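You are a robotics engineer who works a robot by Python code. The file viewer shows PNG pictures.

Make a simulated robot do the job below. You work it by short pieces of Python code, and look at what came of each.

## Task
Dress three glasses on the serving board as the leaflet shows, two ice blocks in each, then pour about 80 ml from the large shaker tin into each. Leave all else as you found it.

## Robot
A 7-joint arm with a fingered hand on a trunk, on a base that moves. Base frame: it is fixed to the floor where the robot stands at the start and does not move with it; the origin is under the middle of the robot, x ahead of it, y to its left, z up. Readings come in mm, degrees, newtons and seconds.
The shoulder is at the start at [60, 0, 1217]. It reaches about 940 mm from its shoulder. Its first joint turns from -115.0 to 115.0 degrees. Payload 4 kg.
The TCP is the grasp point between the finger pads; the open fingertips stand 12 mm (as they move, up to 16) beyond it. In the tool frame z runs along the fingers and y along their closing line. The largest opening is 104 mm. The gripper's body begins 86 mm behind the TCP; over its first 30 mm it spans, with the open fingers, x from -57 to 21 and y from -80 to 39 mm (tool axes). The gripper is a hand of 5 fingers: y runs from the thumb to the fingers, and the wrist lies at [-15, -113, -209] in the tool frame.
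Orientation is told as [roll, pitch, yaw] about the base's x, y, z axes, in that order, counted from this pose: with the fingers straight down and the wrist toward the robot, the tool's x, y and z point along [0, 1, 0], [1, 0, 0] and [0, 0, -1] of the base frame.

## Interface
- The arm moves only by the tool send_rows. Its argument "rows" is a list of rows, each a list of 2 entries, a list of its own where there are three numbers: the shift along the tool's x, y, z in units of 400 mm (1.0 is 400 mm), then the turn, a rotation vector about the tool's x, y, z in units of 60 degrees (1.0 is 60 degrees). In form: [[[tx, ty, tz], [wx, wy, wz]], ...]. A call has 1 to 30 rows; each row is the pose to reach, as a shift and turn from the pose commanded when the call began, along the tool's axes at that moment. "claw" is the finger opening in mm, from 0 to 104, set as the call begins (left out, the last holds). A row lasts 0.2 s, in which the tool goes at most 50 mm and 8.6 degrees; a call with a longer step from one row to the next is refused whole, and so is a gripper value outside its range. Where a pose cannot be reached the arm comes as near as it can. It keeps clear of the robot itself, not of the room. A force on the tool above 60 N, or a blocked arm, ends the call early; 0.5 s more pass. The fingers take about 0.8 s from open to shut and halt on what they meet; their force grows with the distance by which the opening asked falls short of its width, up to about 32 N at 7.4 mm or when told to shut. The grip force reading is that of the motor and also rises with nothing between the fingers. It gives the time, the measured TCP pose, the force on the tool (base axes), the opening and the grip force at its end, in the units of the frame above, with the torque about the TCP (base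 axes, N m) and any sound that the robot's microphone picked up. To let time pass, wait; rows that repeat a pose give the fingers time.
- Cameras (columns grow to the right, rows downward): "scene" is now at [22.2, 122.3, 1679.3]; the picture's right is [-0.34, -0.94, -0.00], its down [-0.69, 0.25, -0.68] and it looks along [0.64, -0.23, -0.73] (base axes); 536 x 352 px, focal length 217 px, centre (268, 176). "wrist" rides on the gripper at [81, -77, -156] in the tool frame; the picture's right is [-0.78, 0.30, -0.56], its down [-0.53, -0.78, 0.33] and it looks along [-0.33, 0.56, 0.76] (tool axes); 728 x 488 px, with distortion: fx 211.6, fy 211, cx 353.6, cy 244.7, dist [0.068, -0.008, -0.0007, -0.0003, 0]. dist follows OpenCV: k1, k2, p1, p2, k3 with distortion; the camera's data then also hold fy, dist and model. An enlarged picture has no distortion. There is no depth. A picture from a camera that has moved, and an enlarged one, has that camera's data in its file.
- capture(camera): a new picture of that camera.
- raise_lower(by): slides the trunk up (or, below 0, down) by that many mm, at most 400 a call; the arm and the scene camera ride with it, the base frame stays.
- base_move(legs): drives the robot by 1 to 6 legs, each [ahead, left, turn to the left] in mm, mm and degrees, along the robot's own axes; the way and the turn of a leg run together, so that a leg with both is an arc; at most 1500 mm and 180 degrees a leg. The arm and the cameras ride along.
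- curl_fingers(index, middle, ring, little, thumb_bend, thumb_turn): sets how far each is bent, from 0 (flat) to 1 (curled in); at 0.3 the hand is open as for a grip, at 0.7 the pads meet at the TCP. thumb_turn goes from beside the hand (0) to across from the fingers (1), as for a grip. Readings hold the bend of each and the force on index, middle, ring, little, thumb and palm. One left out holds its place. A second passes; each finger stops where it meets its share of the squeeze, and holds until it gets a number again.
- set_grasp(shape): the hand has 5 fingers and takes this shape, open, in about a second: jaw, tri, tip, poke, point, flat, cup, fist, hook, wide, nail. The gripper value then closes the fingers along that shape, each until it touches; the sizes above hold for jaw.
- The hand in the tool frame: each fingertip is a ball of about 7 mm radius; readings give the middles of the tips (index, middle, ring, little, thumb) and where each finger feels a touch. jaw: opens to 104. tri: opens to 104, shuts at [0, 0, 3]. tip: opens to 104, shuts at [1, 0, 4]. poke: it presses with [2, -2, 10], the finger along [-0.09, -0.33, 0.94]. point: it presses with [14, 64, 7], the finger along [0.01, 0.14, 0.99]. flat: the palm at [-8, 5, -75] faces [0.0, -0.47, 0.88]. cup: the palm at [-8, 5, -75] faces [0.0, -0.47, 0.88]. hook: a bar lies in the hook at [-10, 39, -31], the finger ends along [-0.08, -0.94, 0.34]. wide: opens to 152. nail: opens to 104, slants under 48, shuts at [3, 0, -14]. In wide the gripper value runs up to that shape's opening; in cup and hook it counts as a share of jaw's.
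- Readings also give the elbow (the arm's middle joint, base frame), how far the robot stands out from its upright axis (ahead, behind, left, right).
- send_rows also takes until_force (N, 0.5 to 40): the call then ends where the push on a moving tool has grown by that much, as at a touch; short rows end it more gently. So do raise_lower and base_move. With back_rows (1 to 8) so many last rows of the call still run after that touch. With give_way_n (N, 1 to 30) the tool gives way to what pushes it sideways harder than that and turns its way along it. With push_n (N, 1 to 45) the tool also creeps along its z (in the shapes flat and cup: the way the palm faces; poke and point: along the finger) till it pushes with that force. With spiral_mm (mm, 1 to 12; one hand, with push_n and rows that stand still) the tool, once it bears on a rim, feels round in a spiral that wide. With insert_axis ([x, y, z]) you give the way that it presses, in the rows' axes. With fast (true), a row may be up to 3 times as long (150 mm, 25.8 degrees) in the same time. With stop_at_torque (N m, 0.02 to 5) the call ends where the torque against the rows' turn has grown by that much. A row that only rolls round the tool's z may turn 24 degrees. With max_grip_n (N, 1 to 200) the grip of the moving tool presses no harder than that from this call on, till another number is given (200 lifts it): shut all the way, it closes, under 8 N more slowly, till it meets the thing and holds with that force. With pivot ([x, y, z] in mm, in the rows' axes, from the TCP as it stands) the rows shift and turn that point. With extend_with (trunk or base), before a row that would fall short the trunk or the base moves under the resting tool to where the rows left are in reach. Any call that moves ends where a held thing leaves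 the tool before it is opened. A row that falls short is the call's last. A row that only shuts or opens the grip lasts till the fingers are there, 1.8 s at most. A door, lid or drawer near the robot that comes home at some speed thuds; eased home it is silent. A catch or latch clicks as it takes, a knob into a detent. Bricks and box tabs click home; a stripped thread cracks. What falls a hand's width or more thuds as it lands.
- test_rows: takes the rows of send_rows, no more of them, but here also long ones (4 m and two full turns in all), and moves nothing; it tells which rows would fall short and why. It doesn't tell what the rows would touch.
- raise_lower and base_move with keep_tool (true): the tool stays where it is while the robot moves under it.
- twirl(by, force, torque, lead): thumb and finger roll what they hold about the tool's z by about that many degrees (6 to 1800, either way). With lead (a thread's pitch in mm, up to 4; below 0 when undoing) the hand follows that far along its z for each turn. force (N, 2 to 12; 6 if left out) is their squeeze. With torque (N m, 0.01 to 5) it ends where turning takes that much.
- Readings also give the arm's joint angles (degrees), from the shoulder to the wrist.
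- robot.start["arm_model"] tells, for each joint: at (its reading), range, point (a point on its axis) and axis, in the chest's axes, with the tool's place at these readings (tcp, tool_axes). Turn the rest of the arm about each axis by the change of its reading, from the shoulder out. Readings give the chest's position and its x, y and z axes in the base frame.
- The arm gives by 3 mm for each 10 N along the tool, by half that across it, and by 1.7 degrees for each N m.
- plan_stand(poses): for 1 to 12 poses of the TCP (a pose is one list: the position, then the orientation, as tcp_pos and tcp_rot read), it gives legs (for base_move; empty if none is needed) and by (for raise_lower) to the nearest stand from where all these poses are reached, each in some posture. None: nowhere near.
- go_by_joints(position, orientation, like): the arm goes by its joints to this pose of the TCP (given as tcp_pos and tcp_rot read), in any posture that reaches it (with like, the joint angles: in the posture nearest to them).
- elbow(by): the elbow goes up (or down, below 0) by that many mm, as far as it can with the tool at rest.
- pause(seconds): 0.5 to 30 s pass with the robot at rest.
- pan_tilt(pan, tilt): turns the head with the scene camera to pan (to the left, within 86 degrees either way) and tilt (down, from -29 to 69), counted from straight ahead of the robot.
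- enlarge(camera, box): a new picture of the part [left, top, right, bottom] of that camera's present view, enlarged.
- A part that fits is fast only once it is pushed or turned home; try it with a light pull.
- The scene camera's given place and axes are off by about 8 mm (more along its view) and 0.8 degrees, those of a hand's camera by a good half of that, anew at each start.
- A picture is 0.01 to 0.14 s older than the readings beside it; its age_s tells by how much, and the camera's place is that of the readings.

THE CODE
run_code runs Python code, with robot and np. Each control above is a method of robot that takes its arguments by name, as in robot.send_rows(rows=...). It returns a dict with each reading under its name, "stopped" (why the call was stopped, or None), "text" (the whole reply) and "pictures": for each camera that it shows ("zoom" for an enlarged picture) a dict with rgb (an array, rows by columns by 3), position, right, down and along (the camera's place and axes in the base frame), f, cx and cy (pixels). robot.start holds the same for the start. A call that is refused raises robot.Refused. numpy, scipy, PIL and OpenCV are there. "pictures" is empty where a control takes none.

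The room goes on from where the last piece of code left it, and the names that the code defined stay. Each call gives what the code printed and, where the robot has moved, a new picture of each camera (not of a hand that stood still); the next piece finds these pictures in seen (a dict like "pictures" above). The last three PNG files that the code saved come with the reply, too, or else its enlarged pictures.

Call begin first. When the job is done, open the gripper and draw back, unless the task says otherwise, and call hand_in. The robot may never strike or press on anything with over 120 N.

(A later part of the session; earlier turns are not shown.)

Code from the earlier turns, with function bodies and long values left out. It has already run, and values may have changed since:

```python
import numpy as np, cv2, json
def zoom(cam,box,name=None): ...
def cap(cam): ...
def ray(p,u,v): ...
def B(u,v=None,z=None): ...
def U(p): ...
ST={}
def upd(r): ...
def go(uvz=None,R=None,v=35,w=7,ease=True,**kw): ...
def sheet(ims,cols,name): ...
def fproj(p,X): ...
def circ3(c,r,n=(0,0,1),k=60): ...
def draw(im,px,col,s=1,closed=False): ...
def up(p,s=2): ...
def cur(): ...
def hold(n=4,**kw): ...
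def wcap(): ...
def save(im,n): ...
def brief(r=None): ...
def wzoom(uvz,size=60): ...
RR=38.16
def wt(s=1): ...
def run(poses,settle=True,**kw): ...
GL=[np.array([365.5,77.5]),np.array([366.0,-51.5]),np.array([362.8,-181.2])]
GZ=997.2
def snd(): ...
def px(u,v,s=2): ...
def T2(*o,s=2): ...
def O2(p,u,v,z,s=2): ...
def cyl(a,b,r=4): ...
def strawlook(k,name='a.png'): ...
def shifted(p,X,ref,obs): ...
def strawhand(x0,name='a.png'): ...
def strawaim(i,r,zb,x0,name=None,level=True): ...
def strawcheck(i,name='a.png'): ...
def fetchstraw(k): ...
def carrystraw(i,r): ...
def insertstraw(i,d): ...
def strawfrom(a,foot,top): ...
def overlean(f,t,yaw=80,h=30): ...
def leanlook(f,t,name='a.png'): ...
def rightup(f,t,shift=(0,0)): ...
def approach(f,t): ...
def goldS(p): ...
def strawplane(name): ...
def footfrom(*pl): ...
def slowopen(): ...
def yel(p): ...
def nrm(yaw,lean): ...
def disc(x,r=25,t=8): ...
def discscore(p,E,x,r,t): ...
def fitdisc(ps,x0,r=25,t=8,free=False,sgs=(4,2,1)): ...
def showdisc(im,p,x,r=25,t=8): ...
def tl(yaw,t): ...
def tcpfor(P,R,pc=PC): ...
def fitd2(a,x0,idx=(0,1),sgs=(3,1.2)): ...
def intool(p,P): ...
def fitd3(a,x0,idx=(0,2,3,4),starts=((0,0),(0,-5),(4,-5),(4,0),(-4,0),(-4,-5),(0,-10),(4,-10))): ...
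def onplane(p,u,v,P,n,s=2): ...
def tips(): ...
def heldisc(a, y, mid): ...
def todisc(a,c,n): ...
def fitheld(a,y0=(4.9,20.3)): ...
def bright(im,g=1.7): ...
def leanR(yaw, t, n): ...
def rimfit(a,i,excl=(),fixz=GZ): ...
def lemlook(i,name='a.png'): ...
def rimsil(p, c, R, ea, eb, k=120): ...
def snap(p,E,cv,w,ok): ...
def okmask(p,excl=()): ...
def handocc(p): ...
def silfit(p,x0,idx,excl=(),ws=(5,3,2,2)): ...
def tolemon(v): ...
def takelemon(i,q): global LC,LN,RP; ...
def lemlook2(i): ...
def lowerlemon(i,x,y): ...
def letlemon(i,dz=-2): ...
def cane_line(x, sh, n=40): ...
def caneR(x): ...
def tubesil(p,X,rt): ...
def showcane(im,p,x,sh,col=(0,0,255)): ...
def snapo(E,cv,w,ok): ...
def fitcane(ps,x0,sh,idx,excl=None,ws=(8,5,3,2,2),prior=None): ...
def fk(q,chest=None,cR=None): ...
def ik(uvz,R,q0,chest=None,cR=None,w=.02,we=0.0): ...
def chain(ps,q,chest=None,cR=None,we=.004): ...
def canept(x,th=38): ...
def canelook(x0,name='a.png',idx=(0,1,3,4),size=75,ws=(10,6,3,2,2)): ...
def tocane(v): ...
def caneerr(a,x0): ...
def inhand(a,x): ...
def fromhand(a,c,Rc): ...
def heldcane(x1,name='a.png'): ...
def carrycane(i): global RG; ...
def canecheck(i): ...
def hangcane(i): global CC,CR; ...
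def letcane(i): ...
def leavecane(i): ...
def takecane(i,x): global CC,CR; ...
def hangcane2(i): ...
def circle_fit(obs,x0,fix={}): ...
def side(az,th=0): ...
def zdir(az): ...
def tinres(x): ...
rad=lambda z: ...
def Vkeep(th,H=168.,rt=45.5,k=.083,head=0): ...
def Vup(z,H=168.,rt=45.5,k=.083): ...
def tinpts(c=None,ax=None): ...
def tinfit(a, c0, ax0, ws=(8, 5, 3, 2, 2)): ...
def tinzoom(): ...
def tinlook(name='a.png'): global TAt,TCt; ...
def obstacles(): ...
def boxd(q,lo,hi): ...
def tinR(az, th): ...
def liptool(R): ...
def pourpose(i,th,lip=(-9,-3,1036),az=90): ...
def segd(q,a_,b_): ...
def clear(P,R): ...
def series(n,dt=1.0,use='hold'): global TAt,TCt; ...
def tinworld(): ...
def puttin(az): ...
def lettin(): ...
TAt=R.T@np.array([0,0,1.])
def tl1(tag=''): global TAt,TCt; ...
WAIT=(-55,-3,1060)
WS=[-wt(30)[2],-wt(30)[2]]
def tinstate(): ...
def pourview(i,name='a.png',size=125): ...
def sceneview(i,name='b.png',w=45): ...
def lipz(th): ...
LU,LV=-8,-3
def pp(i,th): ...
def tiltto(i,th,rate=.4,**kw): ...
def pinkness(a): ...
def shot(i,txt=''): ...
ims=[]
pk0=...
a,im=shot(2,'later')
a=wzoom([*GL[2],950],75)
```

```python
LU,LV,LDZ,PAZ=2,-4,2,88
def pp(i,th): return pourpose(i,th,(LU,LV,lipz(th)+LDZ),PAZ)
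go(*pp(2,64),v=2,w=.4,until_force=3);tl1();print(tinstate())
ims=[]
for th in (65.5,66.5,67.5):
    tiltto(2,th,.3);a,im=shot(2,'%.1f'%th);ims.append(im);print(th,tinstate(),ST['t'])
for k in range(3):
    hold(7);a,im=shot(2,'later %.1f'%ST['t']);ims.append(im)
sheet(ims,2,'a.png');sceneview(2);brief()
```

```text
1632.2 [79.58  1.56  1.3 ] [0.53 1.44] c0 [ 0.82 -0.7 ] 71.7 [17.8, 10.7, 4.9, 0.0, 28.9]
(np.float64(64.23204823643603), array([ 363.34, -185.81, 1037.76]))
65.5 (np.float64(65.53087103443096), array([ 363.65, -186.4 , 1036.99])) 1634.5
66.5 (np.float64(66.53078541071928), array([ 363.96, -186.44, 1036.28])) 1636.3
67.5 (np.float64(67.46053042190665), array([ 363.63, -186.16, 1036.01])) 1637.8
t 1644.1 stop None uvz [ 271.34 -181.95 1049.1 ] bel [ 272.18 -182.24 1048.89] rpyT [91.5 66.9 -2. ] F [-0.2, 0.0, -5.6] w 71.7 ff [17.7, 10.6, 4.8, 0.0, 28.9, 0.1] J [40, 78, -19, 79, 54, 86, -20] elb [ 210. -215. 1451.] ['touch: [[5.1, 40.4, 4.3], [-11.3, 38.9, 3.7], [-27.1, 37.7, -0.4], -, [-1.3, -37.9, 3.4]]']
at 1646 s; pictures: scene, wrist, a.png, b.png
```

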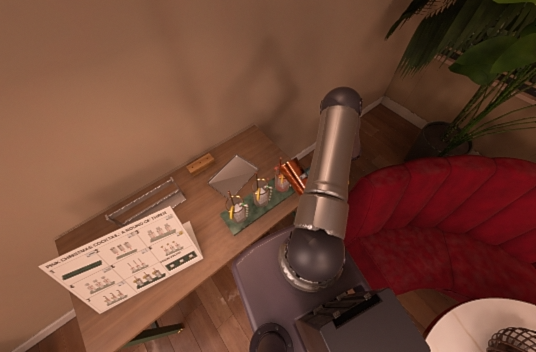

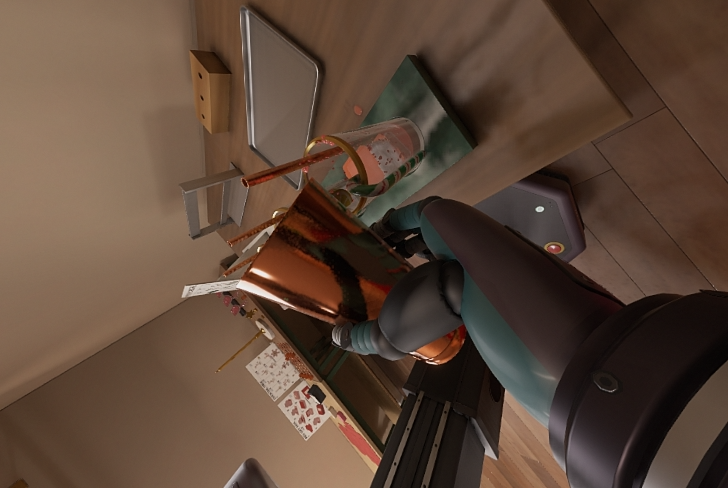

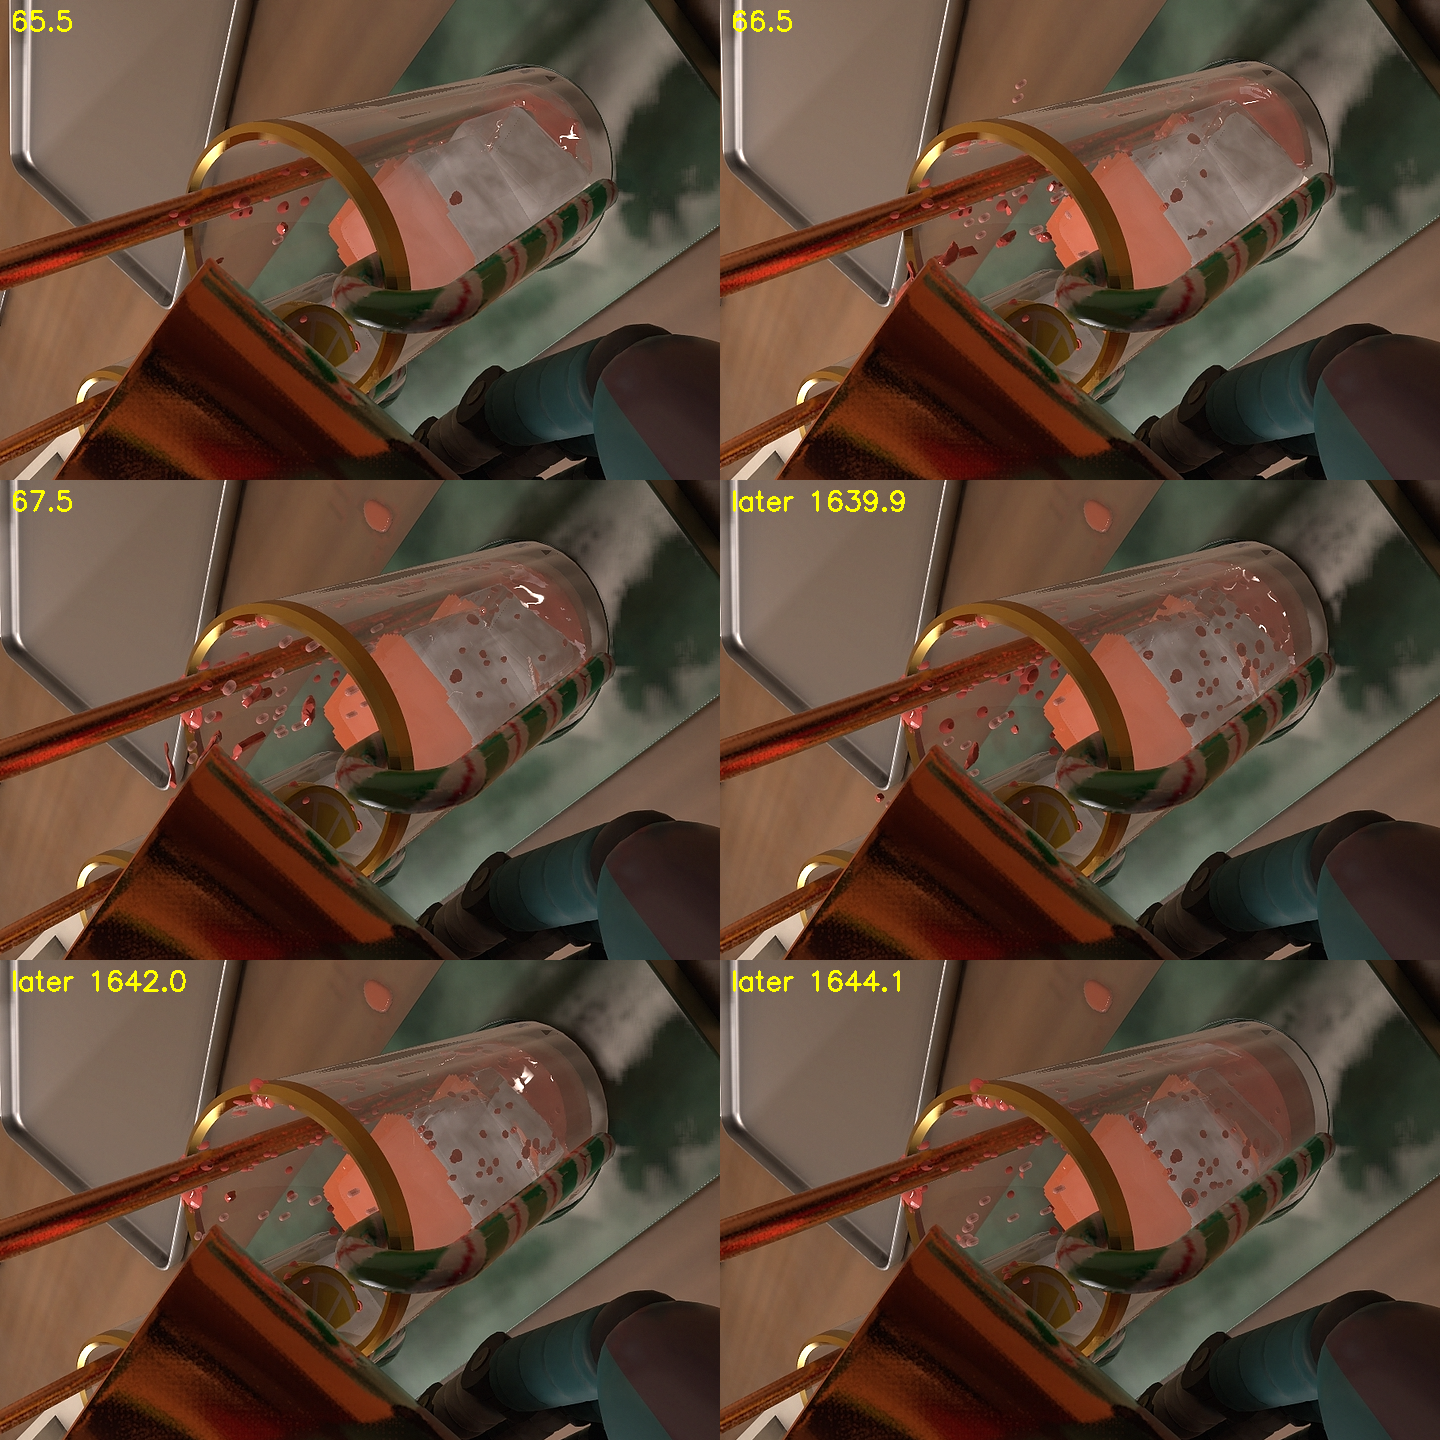

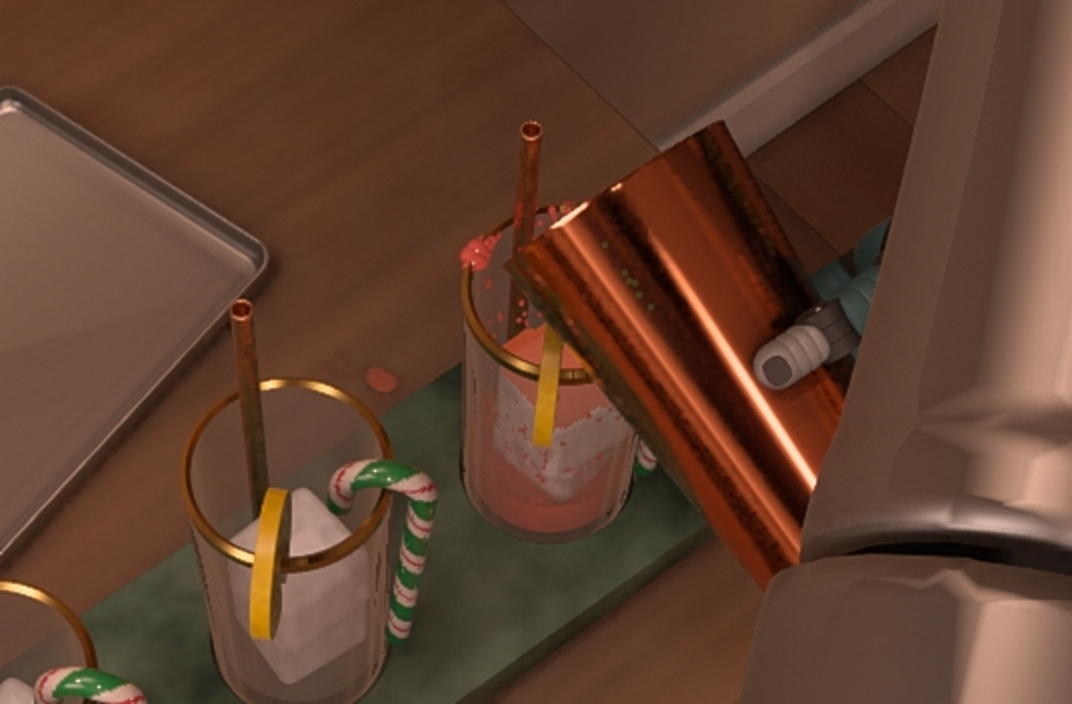

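```python
tiltto(2,62,.8);hold(5);tl1()
def lowest(i,th,lu,lv,az,m=5.5):
    z=1045.
    while z>1005:
        c=clear(*pourpose(i,th,(lu,lv,z-.5),az))
        if min(c[0],c[2])<m: break
        z-=.5
    return z
for lu,lv in ((-10,-3),(-14,-3),(-14,-6),(-18,-3),(-18,-6),(-22,-6)):
    print((lu,lv),[[lowest(i,th,lu,lv,az) for th in (62,66,70,74,79)] for i,az in ((2,92),(1,90))])
LU=-14;go(*pp(2,61),v=2,w=.4)
w1=[-wt(30)[2],-wt(30)[2]];print(WS,w1,'poured ml',(np.mean([5.1,5.11]+WS)-np.mean(w1))/9.81*1000)
a=wzoom([*GL[2],930],85);save(bright(up(a),1.5),'a.png');L1=a
s1=sceneview(2,w=32)
```

```text
1649.0 [79.7   1.49  1.13] [0.53 1.43] c0 [ 0.76 -0.86] 71.7 [17.6, 10.6, 5.0, 0.0, 28.9]
(-10, -3) [[1030.0, 1028.5, 1027.5, 1026.5, 1025.5], [1030.5, 1029.5, 1028.0, 1027.0, 1026.0]]
(-14, -3) [[1028.0, 1027.5, 1026.5, 1026.0, 1025.5], [1029.0, 1028.0, 1027.0, 1026.5, 1025.5]]
(-14, -6) [[1026.5, 1025.5, 1025.0, 1024.5, 1024.0], [1027.0, 1026.0, 1025.5, 1024.5, 1024.0]]
(-18, -3) [[1026.5, 1026.0, 1026.0, 1025.5, 1025.0], [1027.0, 1026.5, 1026.0, 1025.5, 1025.0]]
(-18, -6) [[1024.5, 1024.5, 1024.0, 1023.5, 1023.5], [1025.0, 1025.0, 1024.5, 1024.0, 1023.5]]
(-22, -6) [[1023.0, 1023.0, 1023.0, 1023.0, 1023.0], [1023.5, 1023.5, 1023.5, 1023.0, 1023.0]]
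[np.float64(5.1), np.float64(5.13)] [np.float64(4.67), np.float64(4.65)] poured ml 45.87155963302754
at 1712 s; pictures: scene, wrist, a.png, b.png
```

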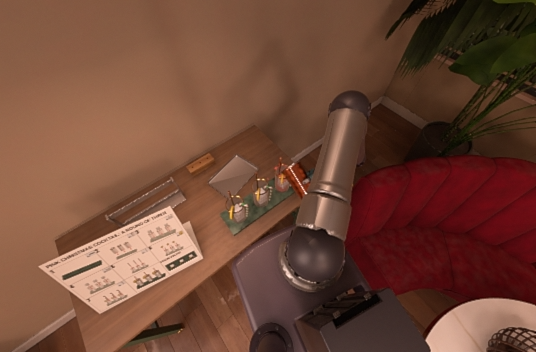

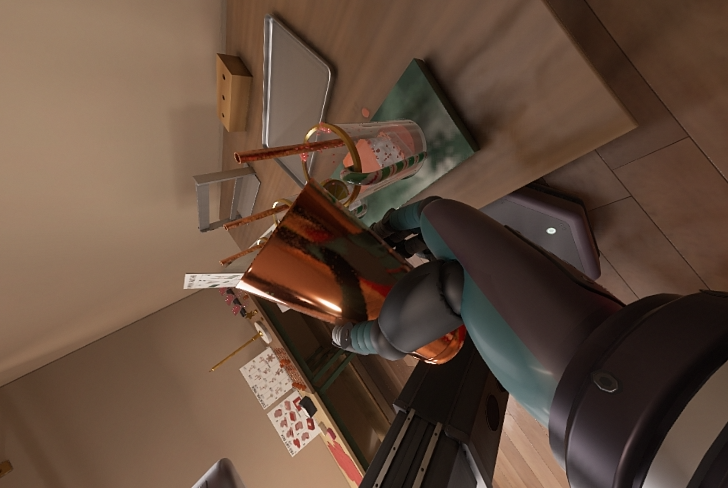

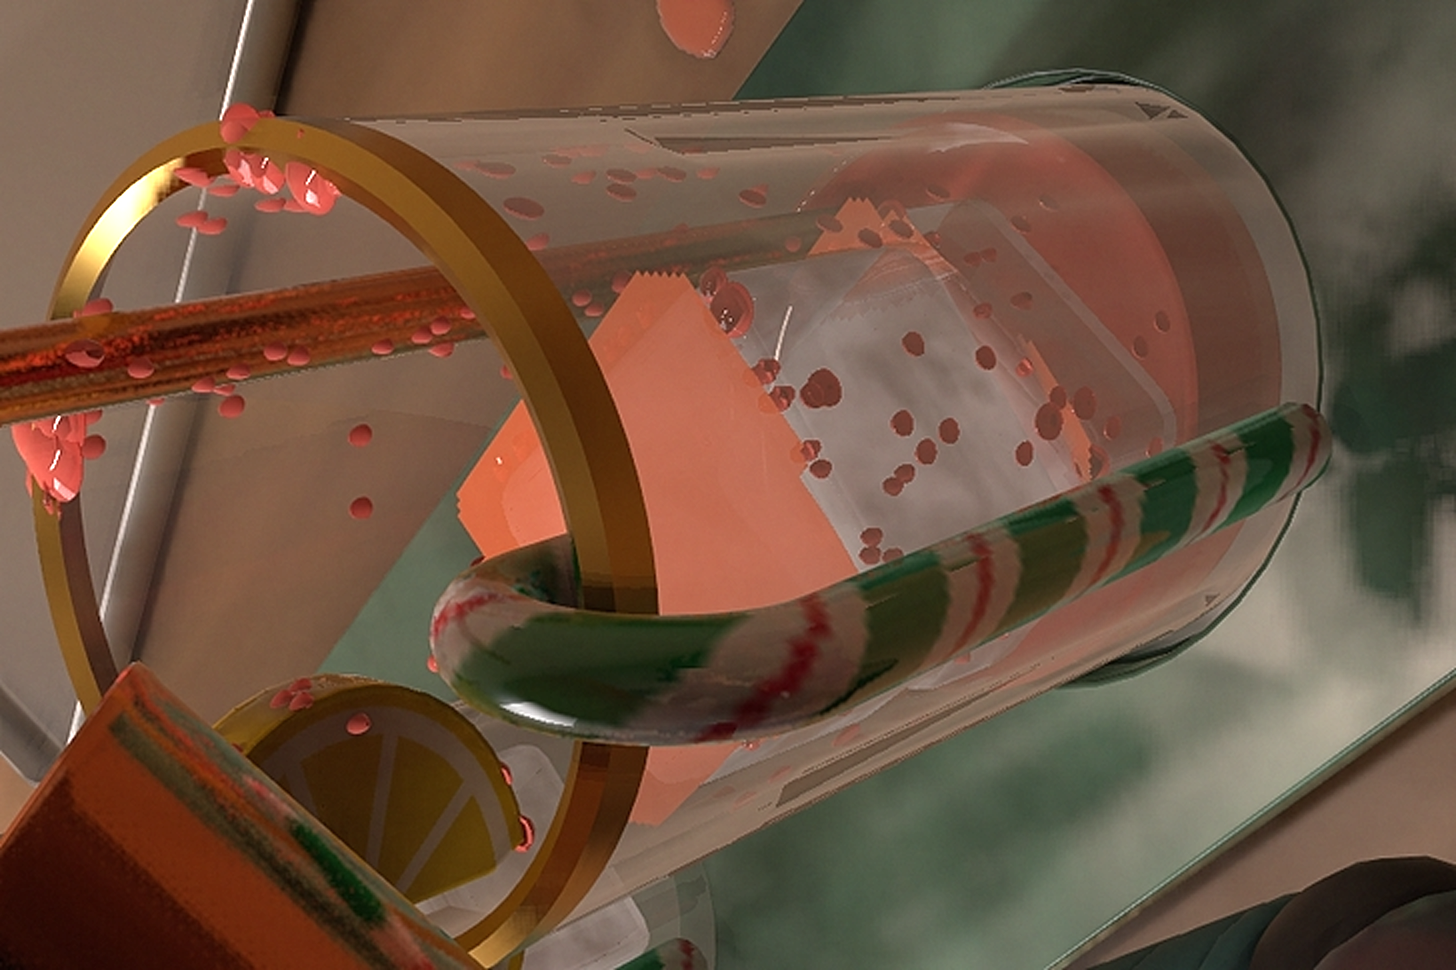

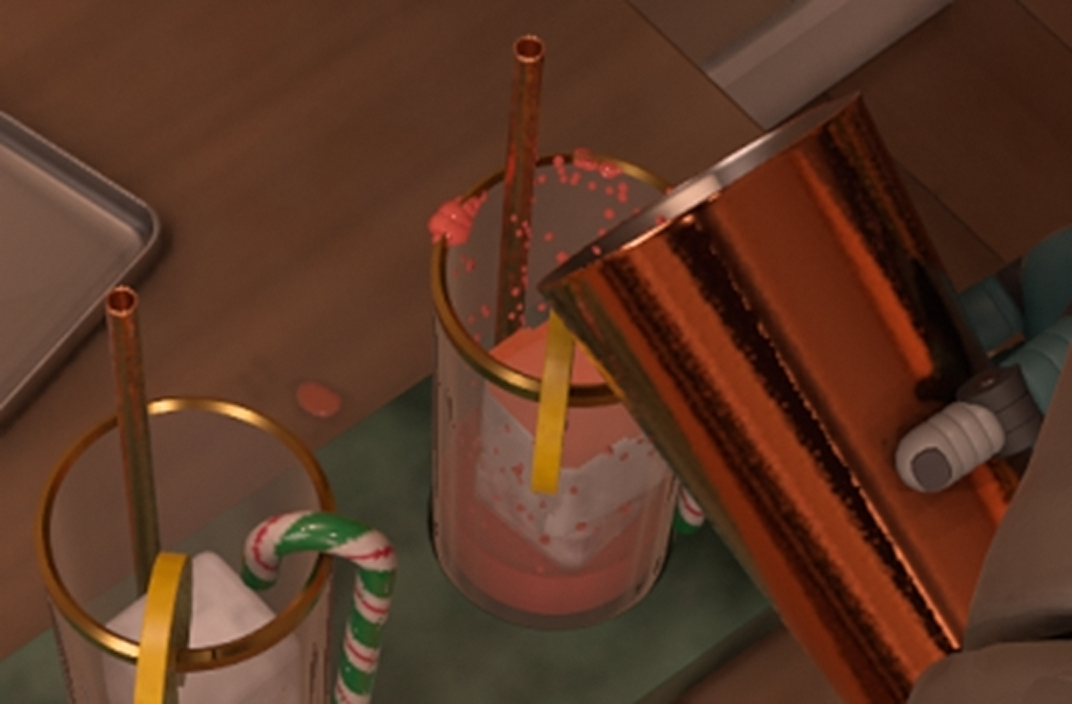

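```python
def rin(z): return 32+4*(z-862.5)/137.5
def onwall(p,u,v,i,r=rin):
    o,d=ray(p,*px(u,v));o=U(o);d=U(d);s=np.arange(50,700,.05);X=o+s[:,None]*d;f=np.hypot(*(X[:,:2]-GL[i]).T)-r(X[:,2]);k=np.argmax(f<0);return X[k]
for q in ((1198,400),(1170,290),(1100,190),(1282,400),(1262,270),(1190,170)): print(q,onwall(L1,*q,2))
print('drop',O2(L1,657,10,840),O2(L1,735,18,840),O2(L1,705,57,840))
im=bright(up(L1),1.5)
for z in (862.5,872.5,882.5,892.5,902.5,912.5): draw(im,fproj(L1,B(circ3([*GL[2],z],rin(z)))),(0,255,0),2)
save(im,'a.png')
print(Vkeep(67.5),Vkeep(65),Vkeep(64.5))
```

```text
(1198, 400) [ 340.57 -206.75  878.61]
(1170, 290) [ 351.57 -213.12  882.31]
(1100, 190) [ 364.89 -214.73  885.97]
(1282, 400) [ 338.67 -203.89  853.06]
(1262, 270) [ 351.85 -212.41  856.46]
(1190, 170) [ 366.31 -213.81  860.37]
drop [ 450.28 -156.15  840.  ] [ 439.   -165.57  840.  ] [ 439.46 -158.18  840.  ]
250.94919281638494 296.30211389257 304.89297976791903
at 1712 s; pictures: a.png
```

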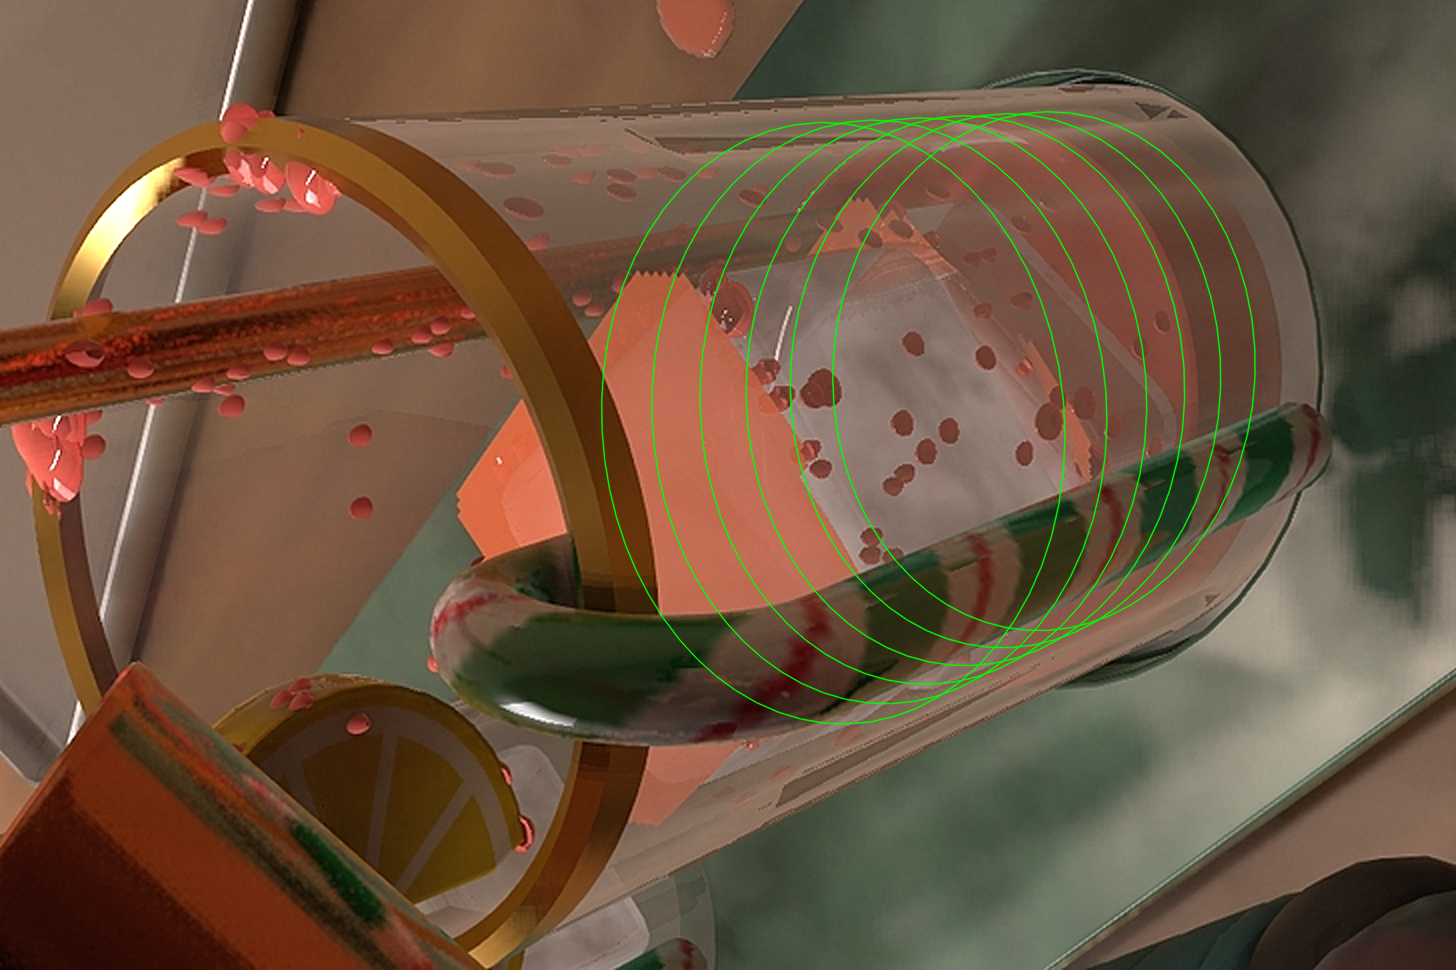

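```python
LU,LV,PAZ=-17,-5,91
def lipz(th): return float(np.interp(th,[50,56,62,66,70,74,79],[1040,1032,1028,1027,1026.5,1026,1025.5]))
def pp(i,th): return pourpose(i,th,(LU,LV,lipz(th)),PAZ)
print([clear(*pp(i,th)) for i in (2,1) for th in (58,62,69,78)])
r=go(*pp(2,63),v=2,w=.4,until_force=2.5);tl1();print(tinstate())
tiltto(2,66,.4)
ims=[]
for th in (67.2,68.0,68.8):
    tiltto(2,th,.15);a,im=shot(2,'%.1f'%th);ims.append(im);print(th,tinstate(),ST['t'])
for k in range(3):
    hold(8);a,im=shot(2,'later %.1f'%ST['t']);ims.append(im)
tl1();print(tinstate());tiltto(2,64,.6)
sheet(ims,2,'a.png')
w2=[-wt(30)[2],-wt(30)[2]];W00=5.11;print(w2,'poured ml',(W00-np.mean(w2))/9.81*1000);sceneview(2,w=40)
L2=wzoom([*GL[2],930],85);save(bright(up(L2),1.5),'c.png')
```

```text
[(8.8, 'lemon2', 21.1, 'cane2'), (7.2, 'lemon2', 23.7, 'cane2'), (6.9, 'lemon2', 27.9, 'cane2'), (6.9, 'lemon2', 33.1, 'cane2'), (8.8, 'lemon1', 16.7, 'lemon2'), (7.2, 'lemon1', 18.5, 'lemon2'), (6.9, 'lemon1', 21.9, 'lemon2'), (6.9, 'lemon1', 26.0, 'lemon2')]
 1715.2 [79.8   1.58  1.17] [0.52 1.24] c0 [ 0.86 -0.55] 71.7 [17.6, 10.6, 4.8, 0.1, 28.9]
(np.float64(62.95158432366167), array([ 345.09, -187.35, 1027.9 ]))
67.2 (np.float64(67.18098516590007), array([ 344.64, -187.16, 1026.75])) 1720.7
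68.0 (np.float64(67.93429489563587), array([ 344.49, -187.22, 1026.72])) 1722.6
68.8 (np.float64(68.80435601660372), array([ 344.83, -187.33, 1026.55])) 1724.6
 1731.5 [80.15  1.47  0.93] [0.34 1.  ] c0 [ 1.   -0.47] 71.7 [17.6, 10.5, 4.7, 0.0, 28.8]
(np.float64(68.62482915822933), array([ 345.24, -187.65, 1026.83]))
[np.float64(4.31), np.float64(4.33)] poured ml 80.53007135575943
at 1795 s; pictures: scene, wrist, a.png, b.png, c.png
```

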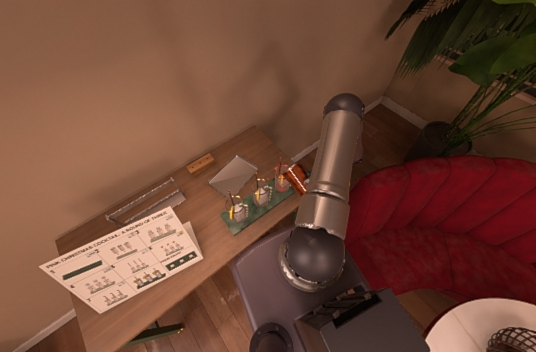

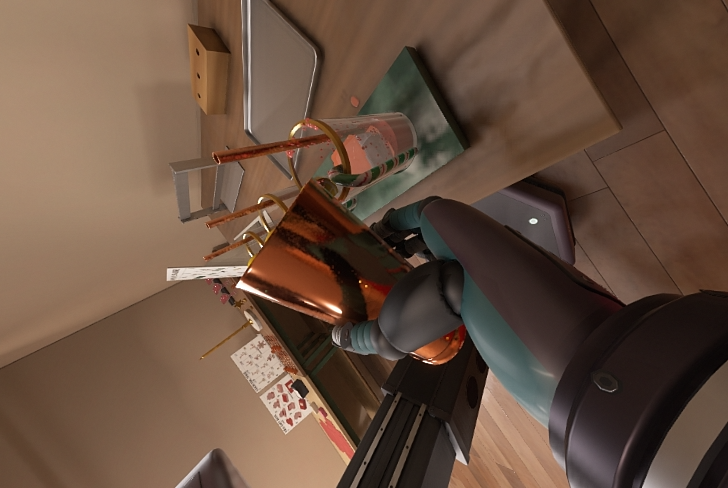

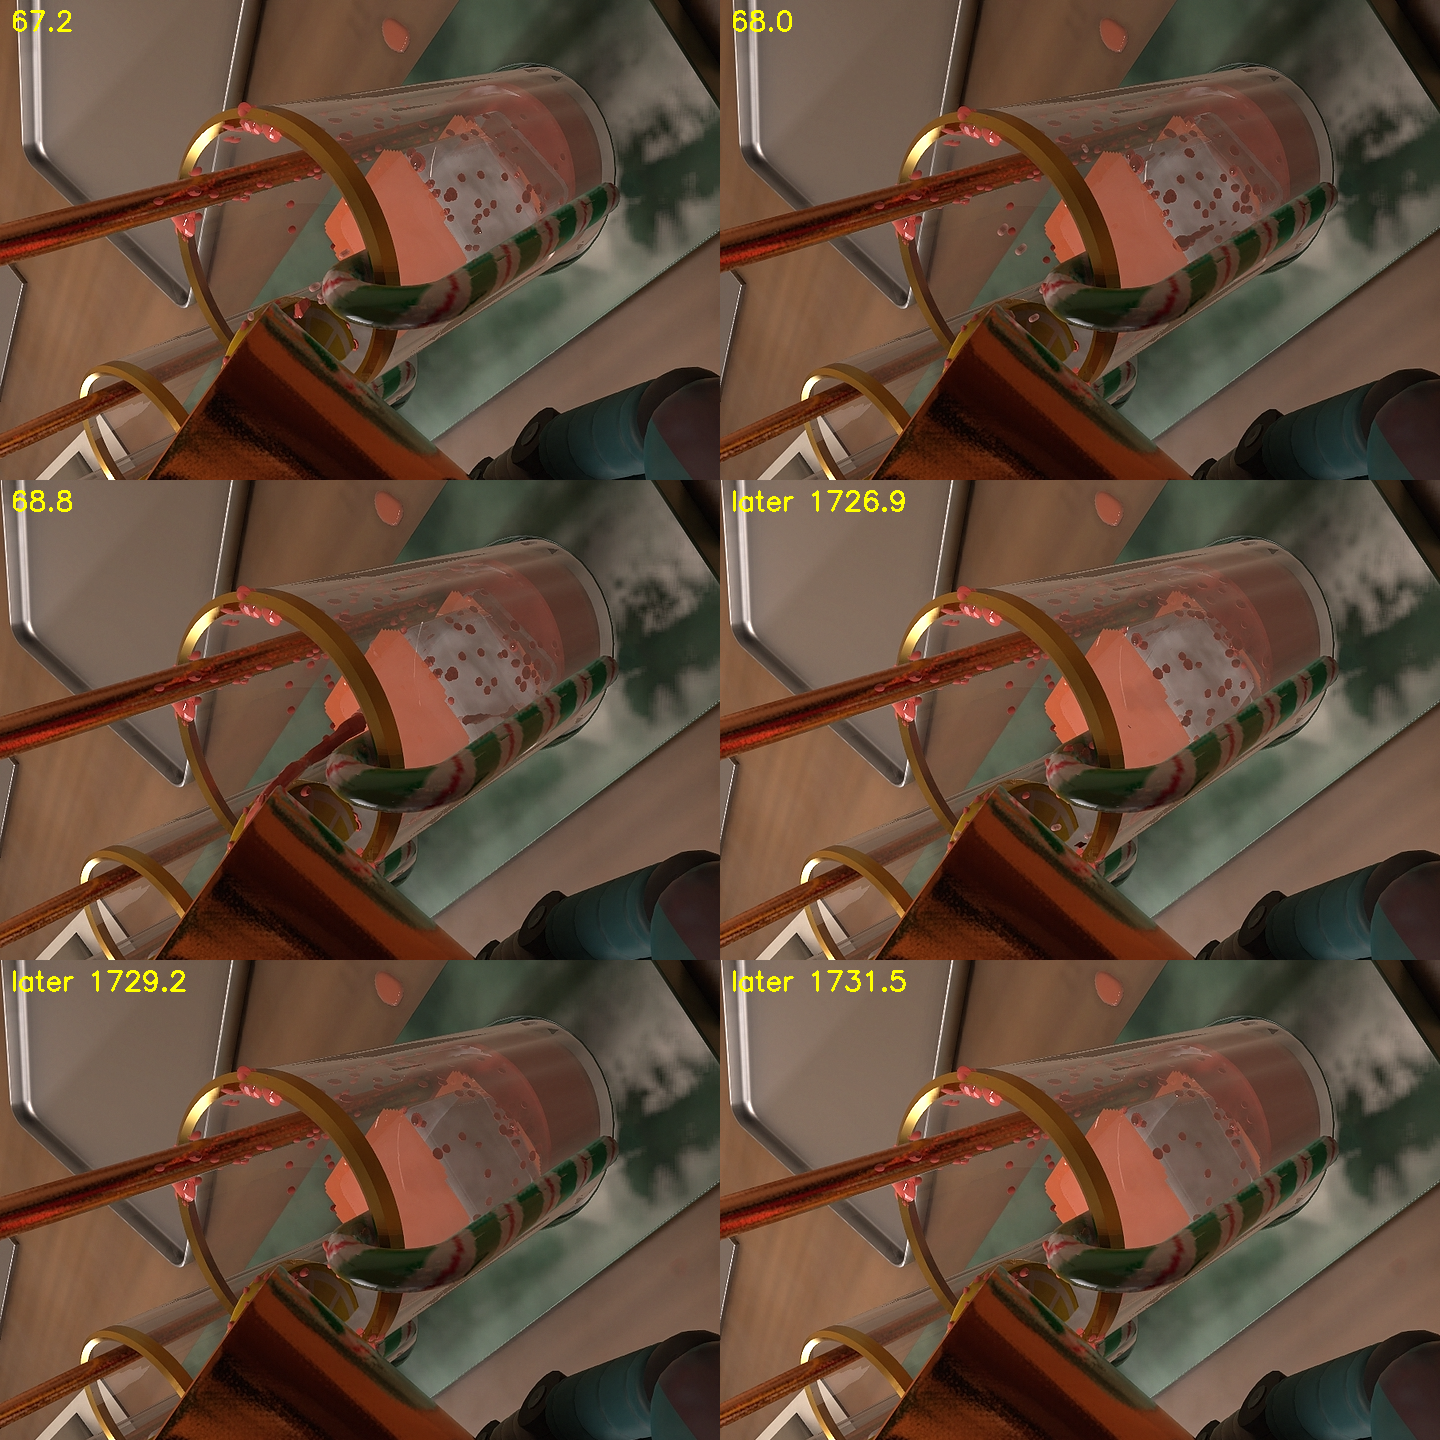

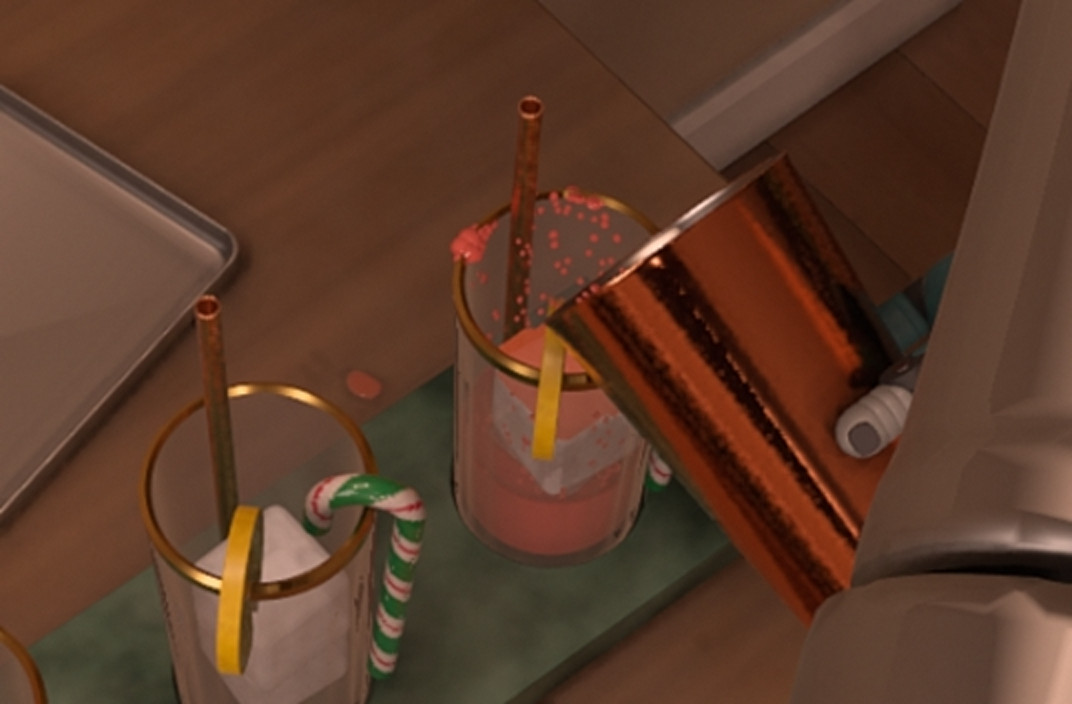

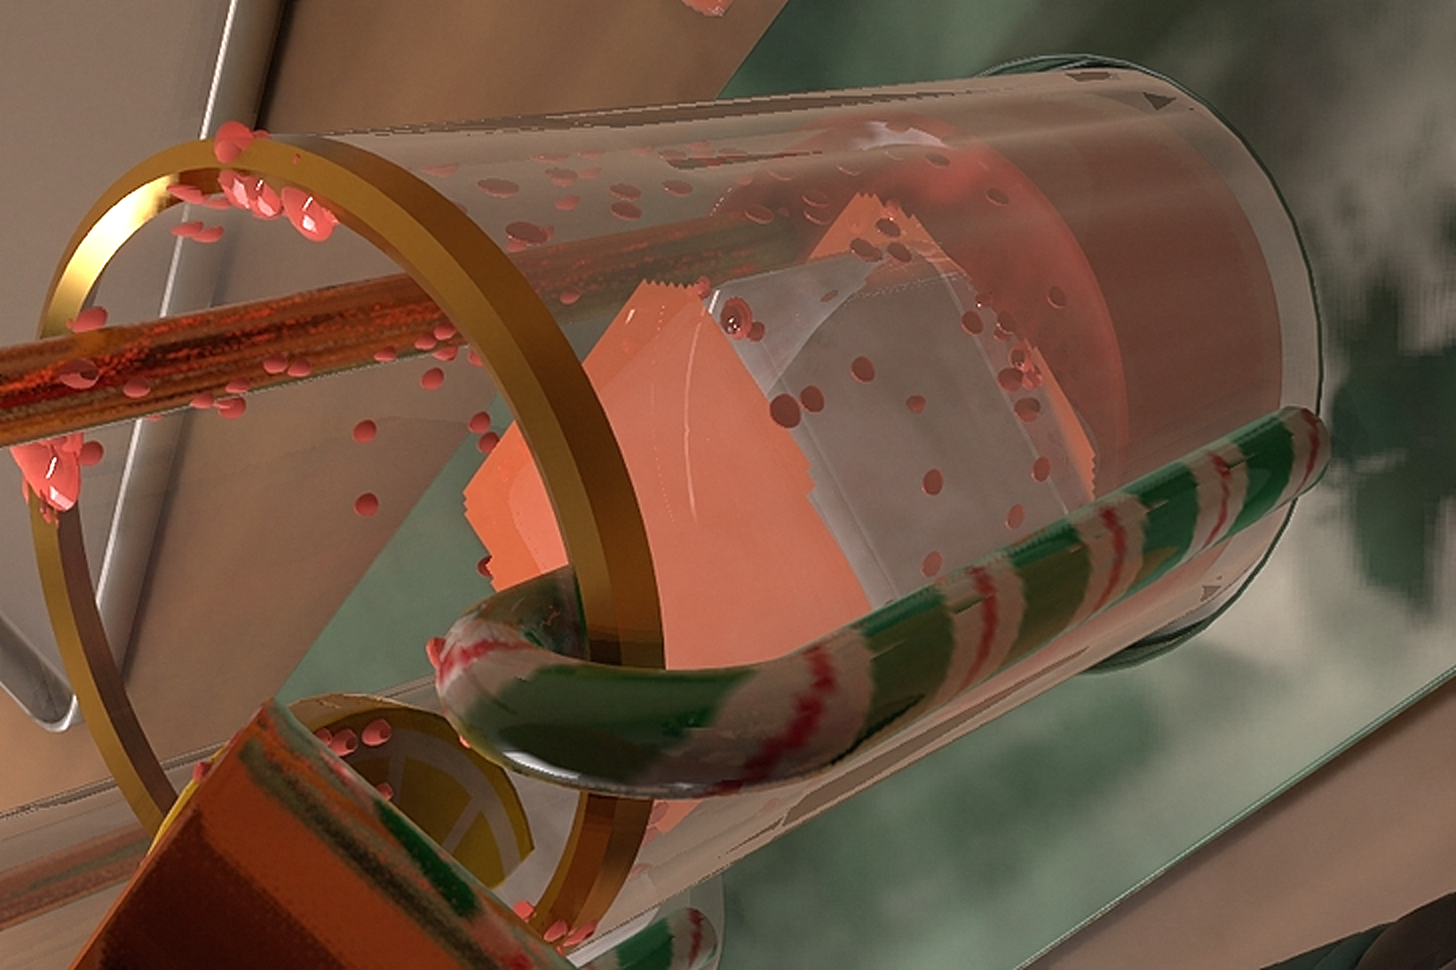

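```python
import inspect
brief();print(tinstate())
a=pourview(2,'a.png')
z=sceneview(2,'b.png',60)
w=wcap();save(w['rgb'],'c.png')
```

```text
t 1795.4 stop None uvz [ 253.57 -186.69 1036.  ] bel [ 252.31 -188.06 1034.97] rpyT [91.  63.7  1.1] F [0.1, 0.7, -4.4] w 71.7 ff [17.6, 10.5, 4.7, 0.1, 29.0, 0.1] J [42, 81, -19, 76, 52, 87, -25] elb [ 204. -223. 1433.] ['touch: [[5.4, 40.1, 4.5], [-11.3, 38.1, 3.9], [-26.2, 37.3, 0.5], -, [0.1, -38.4, 2.9]]']
(np.float64(64.00906711053588), array([ 345.02, -186.88, 1027.71]))
at 1795 s; pictures: a.png, b.png, c.png
```

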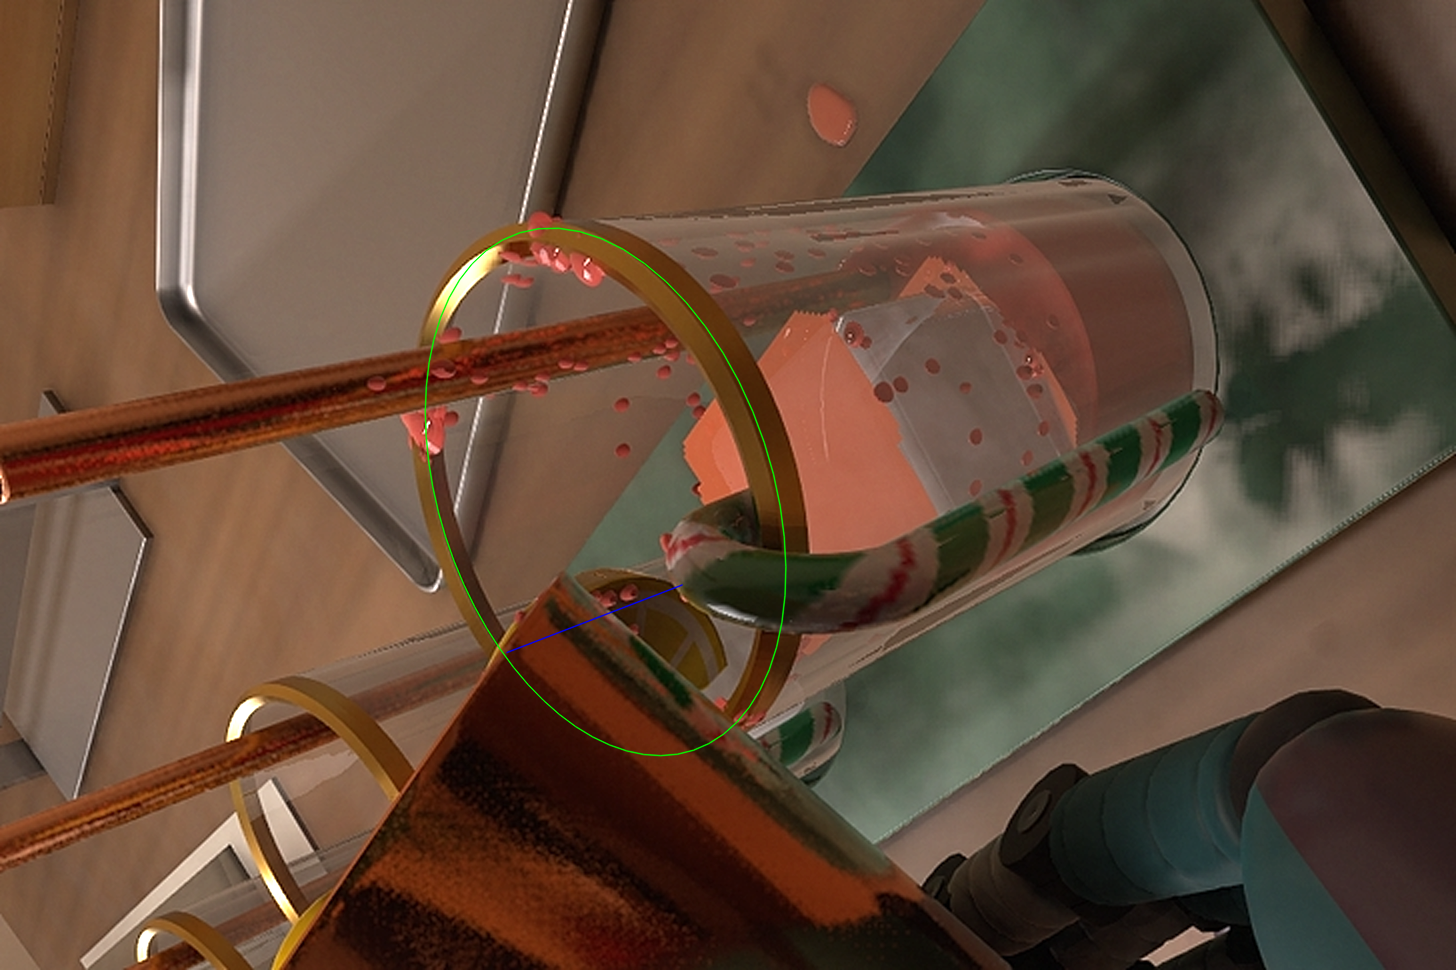

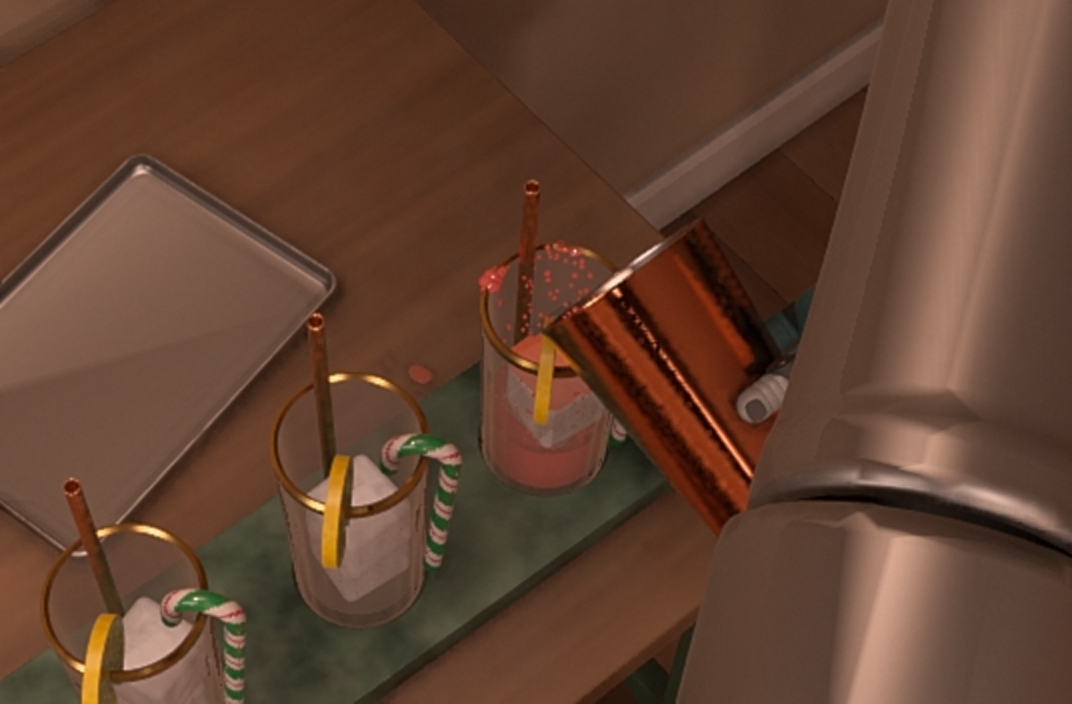

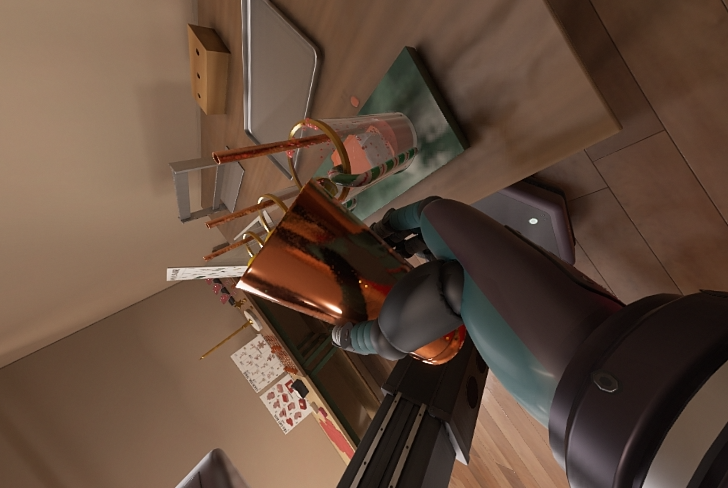

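```python
for i in (1,0):
    for th,lz in ((60,1030),(66,1028),(70,1027.5),(73.5,1027),(76,1026.5),(78.5,1026.5)):
        print(i,th,[clear(*pourpose(i,th,(lu,-4,lz),91)) for lu in (-13,)],[lowest(i,th,lu,-4,91) for lu in (-10,-13,-16)])
print([clear(*pourpose(2,50,(WAIT[0],WAIT[1]+d,WAIT[2]))) for d in range(0,270,30)])
tiltto(2,57,.8);go(*pourpose(2,50,WAIT),v=6,w=1.2);brief();a=tl1();print(wt(1.5))
```

```text
1 60 [(6.6, 'lemon1', 14.0, 'lemon2')] [1030.0, 1029.0, 1027.5]
1 66 [(6.1, 'lemon1', 17.0, 'lemon2')] [1028.5, 1027.5, 1026.5]
1 70 [(6.4, 'lemon1', 19.1, 'lemon2')] [1027.5, 1026.5, 1026.0]
1 73.5 [(6.6, 'lemon1', 20.7, 'lemon2')] [1026.5, 1026.0, 1025.5]
1 76 [(6.5, 'lemon1', 21.9, 'lemon2')] [1026.0, 1025.5, 1025.0]
1 78.5 [(6.9, 'lemon1', 23.2, 'lemon2')] [1025.5, 1025.0, 1025.0]
0 60 [(6.6, 'lemon0', 18.8, 'cane0')] [1030.0, 1029.0, 1027.5]
0 66 [(6.1, 'lemon0', 22.2, 'lemon1')] [1028.5, 1027.5, 1026.5]
0 70 [(6.4, 'lemon0', 24.1, 'lemon1')] [1027.5, 1026.5, 1026.0]
0 73.5 [(6.6, 'lemon0', 25.8, 'lemon1')] [1026.5, 1026.0, 1025.5]
0 76 [(6.5, 'lemon0', 26.8, 'lemon1')] [1026.0, 1025.5, 1025.0]
0 78.5 [(6.9, 'lemon0', 28.0, 'lemon1')] [1025.5, 1025.0, 1025.0]
[(47.6, 'lemon2', 56.6, 'cane2'), (41.3, 'lemon2', 57.4, 'rim2'), (43.5, 'lemon2', 51.6, 'lemon2'), (54.0, 'lemon2', 48.9, 'lemon2'), (53.3, 'lemon1', 55.6, 'lemon2'), (44.7, 'lemon1', 61.7, 'lemon2'), (44.2, 'lemon1', 56.4, 'lemon1'), (52.0, 'lemon1', 52.7, 'lemon1'), (56.4, 'cane0', 56.9, 'lemon1')]
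t 1801.1 stop None uvz [ 215.68 -182.81 1044.5 ] bel [ 215.19 -184.39 1044.58] rpyT [90.7 49.5 -0.2] F [0.2, -0.1, -3.3] w 71.7 ff [17.4, 10.5, 4.7, 0.0, 29.1, 0.1] J [50, 80, -16, 81, 52, 88, -41] elb [ 161. -246. 1438.] ['touch: [[4.1, 39.4, 3.7], [-10.9, 38.0, 3.6], [-26.9, 36.9, -0.4], -, [0.5, -38.2, 2.6]]']
 1801.1 [80.01  1.68  0.93] [0.52 0.97] c0 [ 0.96 -0.42] 71.7 [17.4, 10.5, 4.7, 0.0, 29.1]
[ 0.12  0.17 -4.34]
at 1803 s; pictures: scene, wrist, 1534_zoom.png
```

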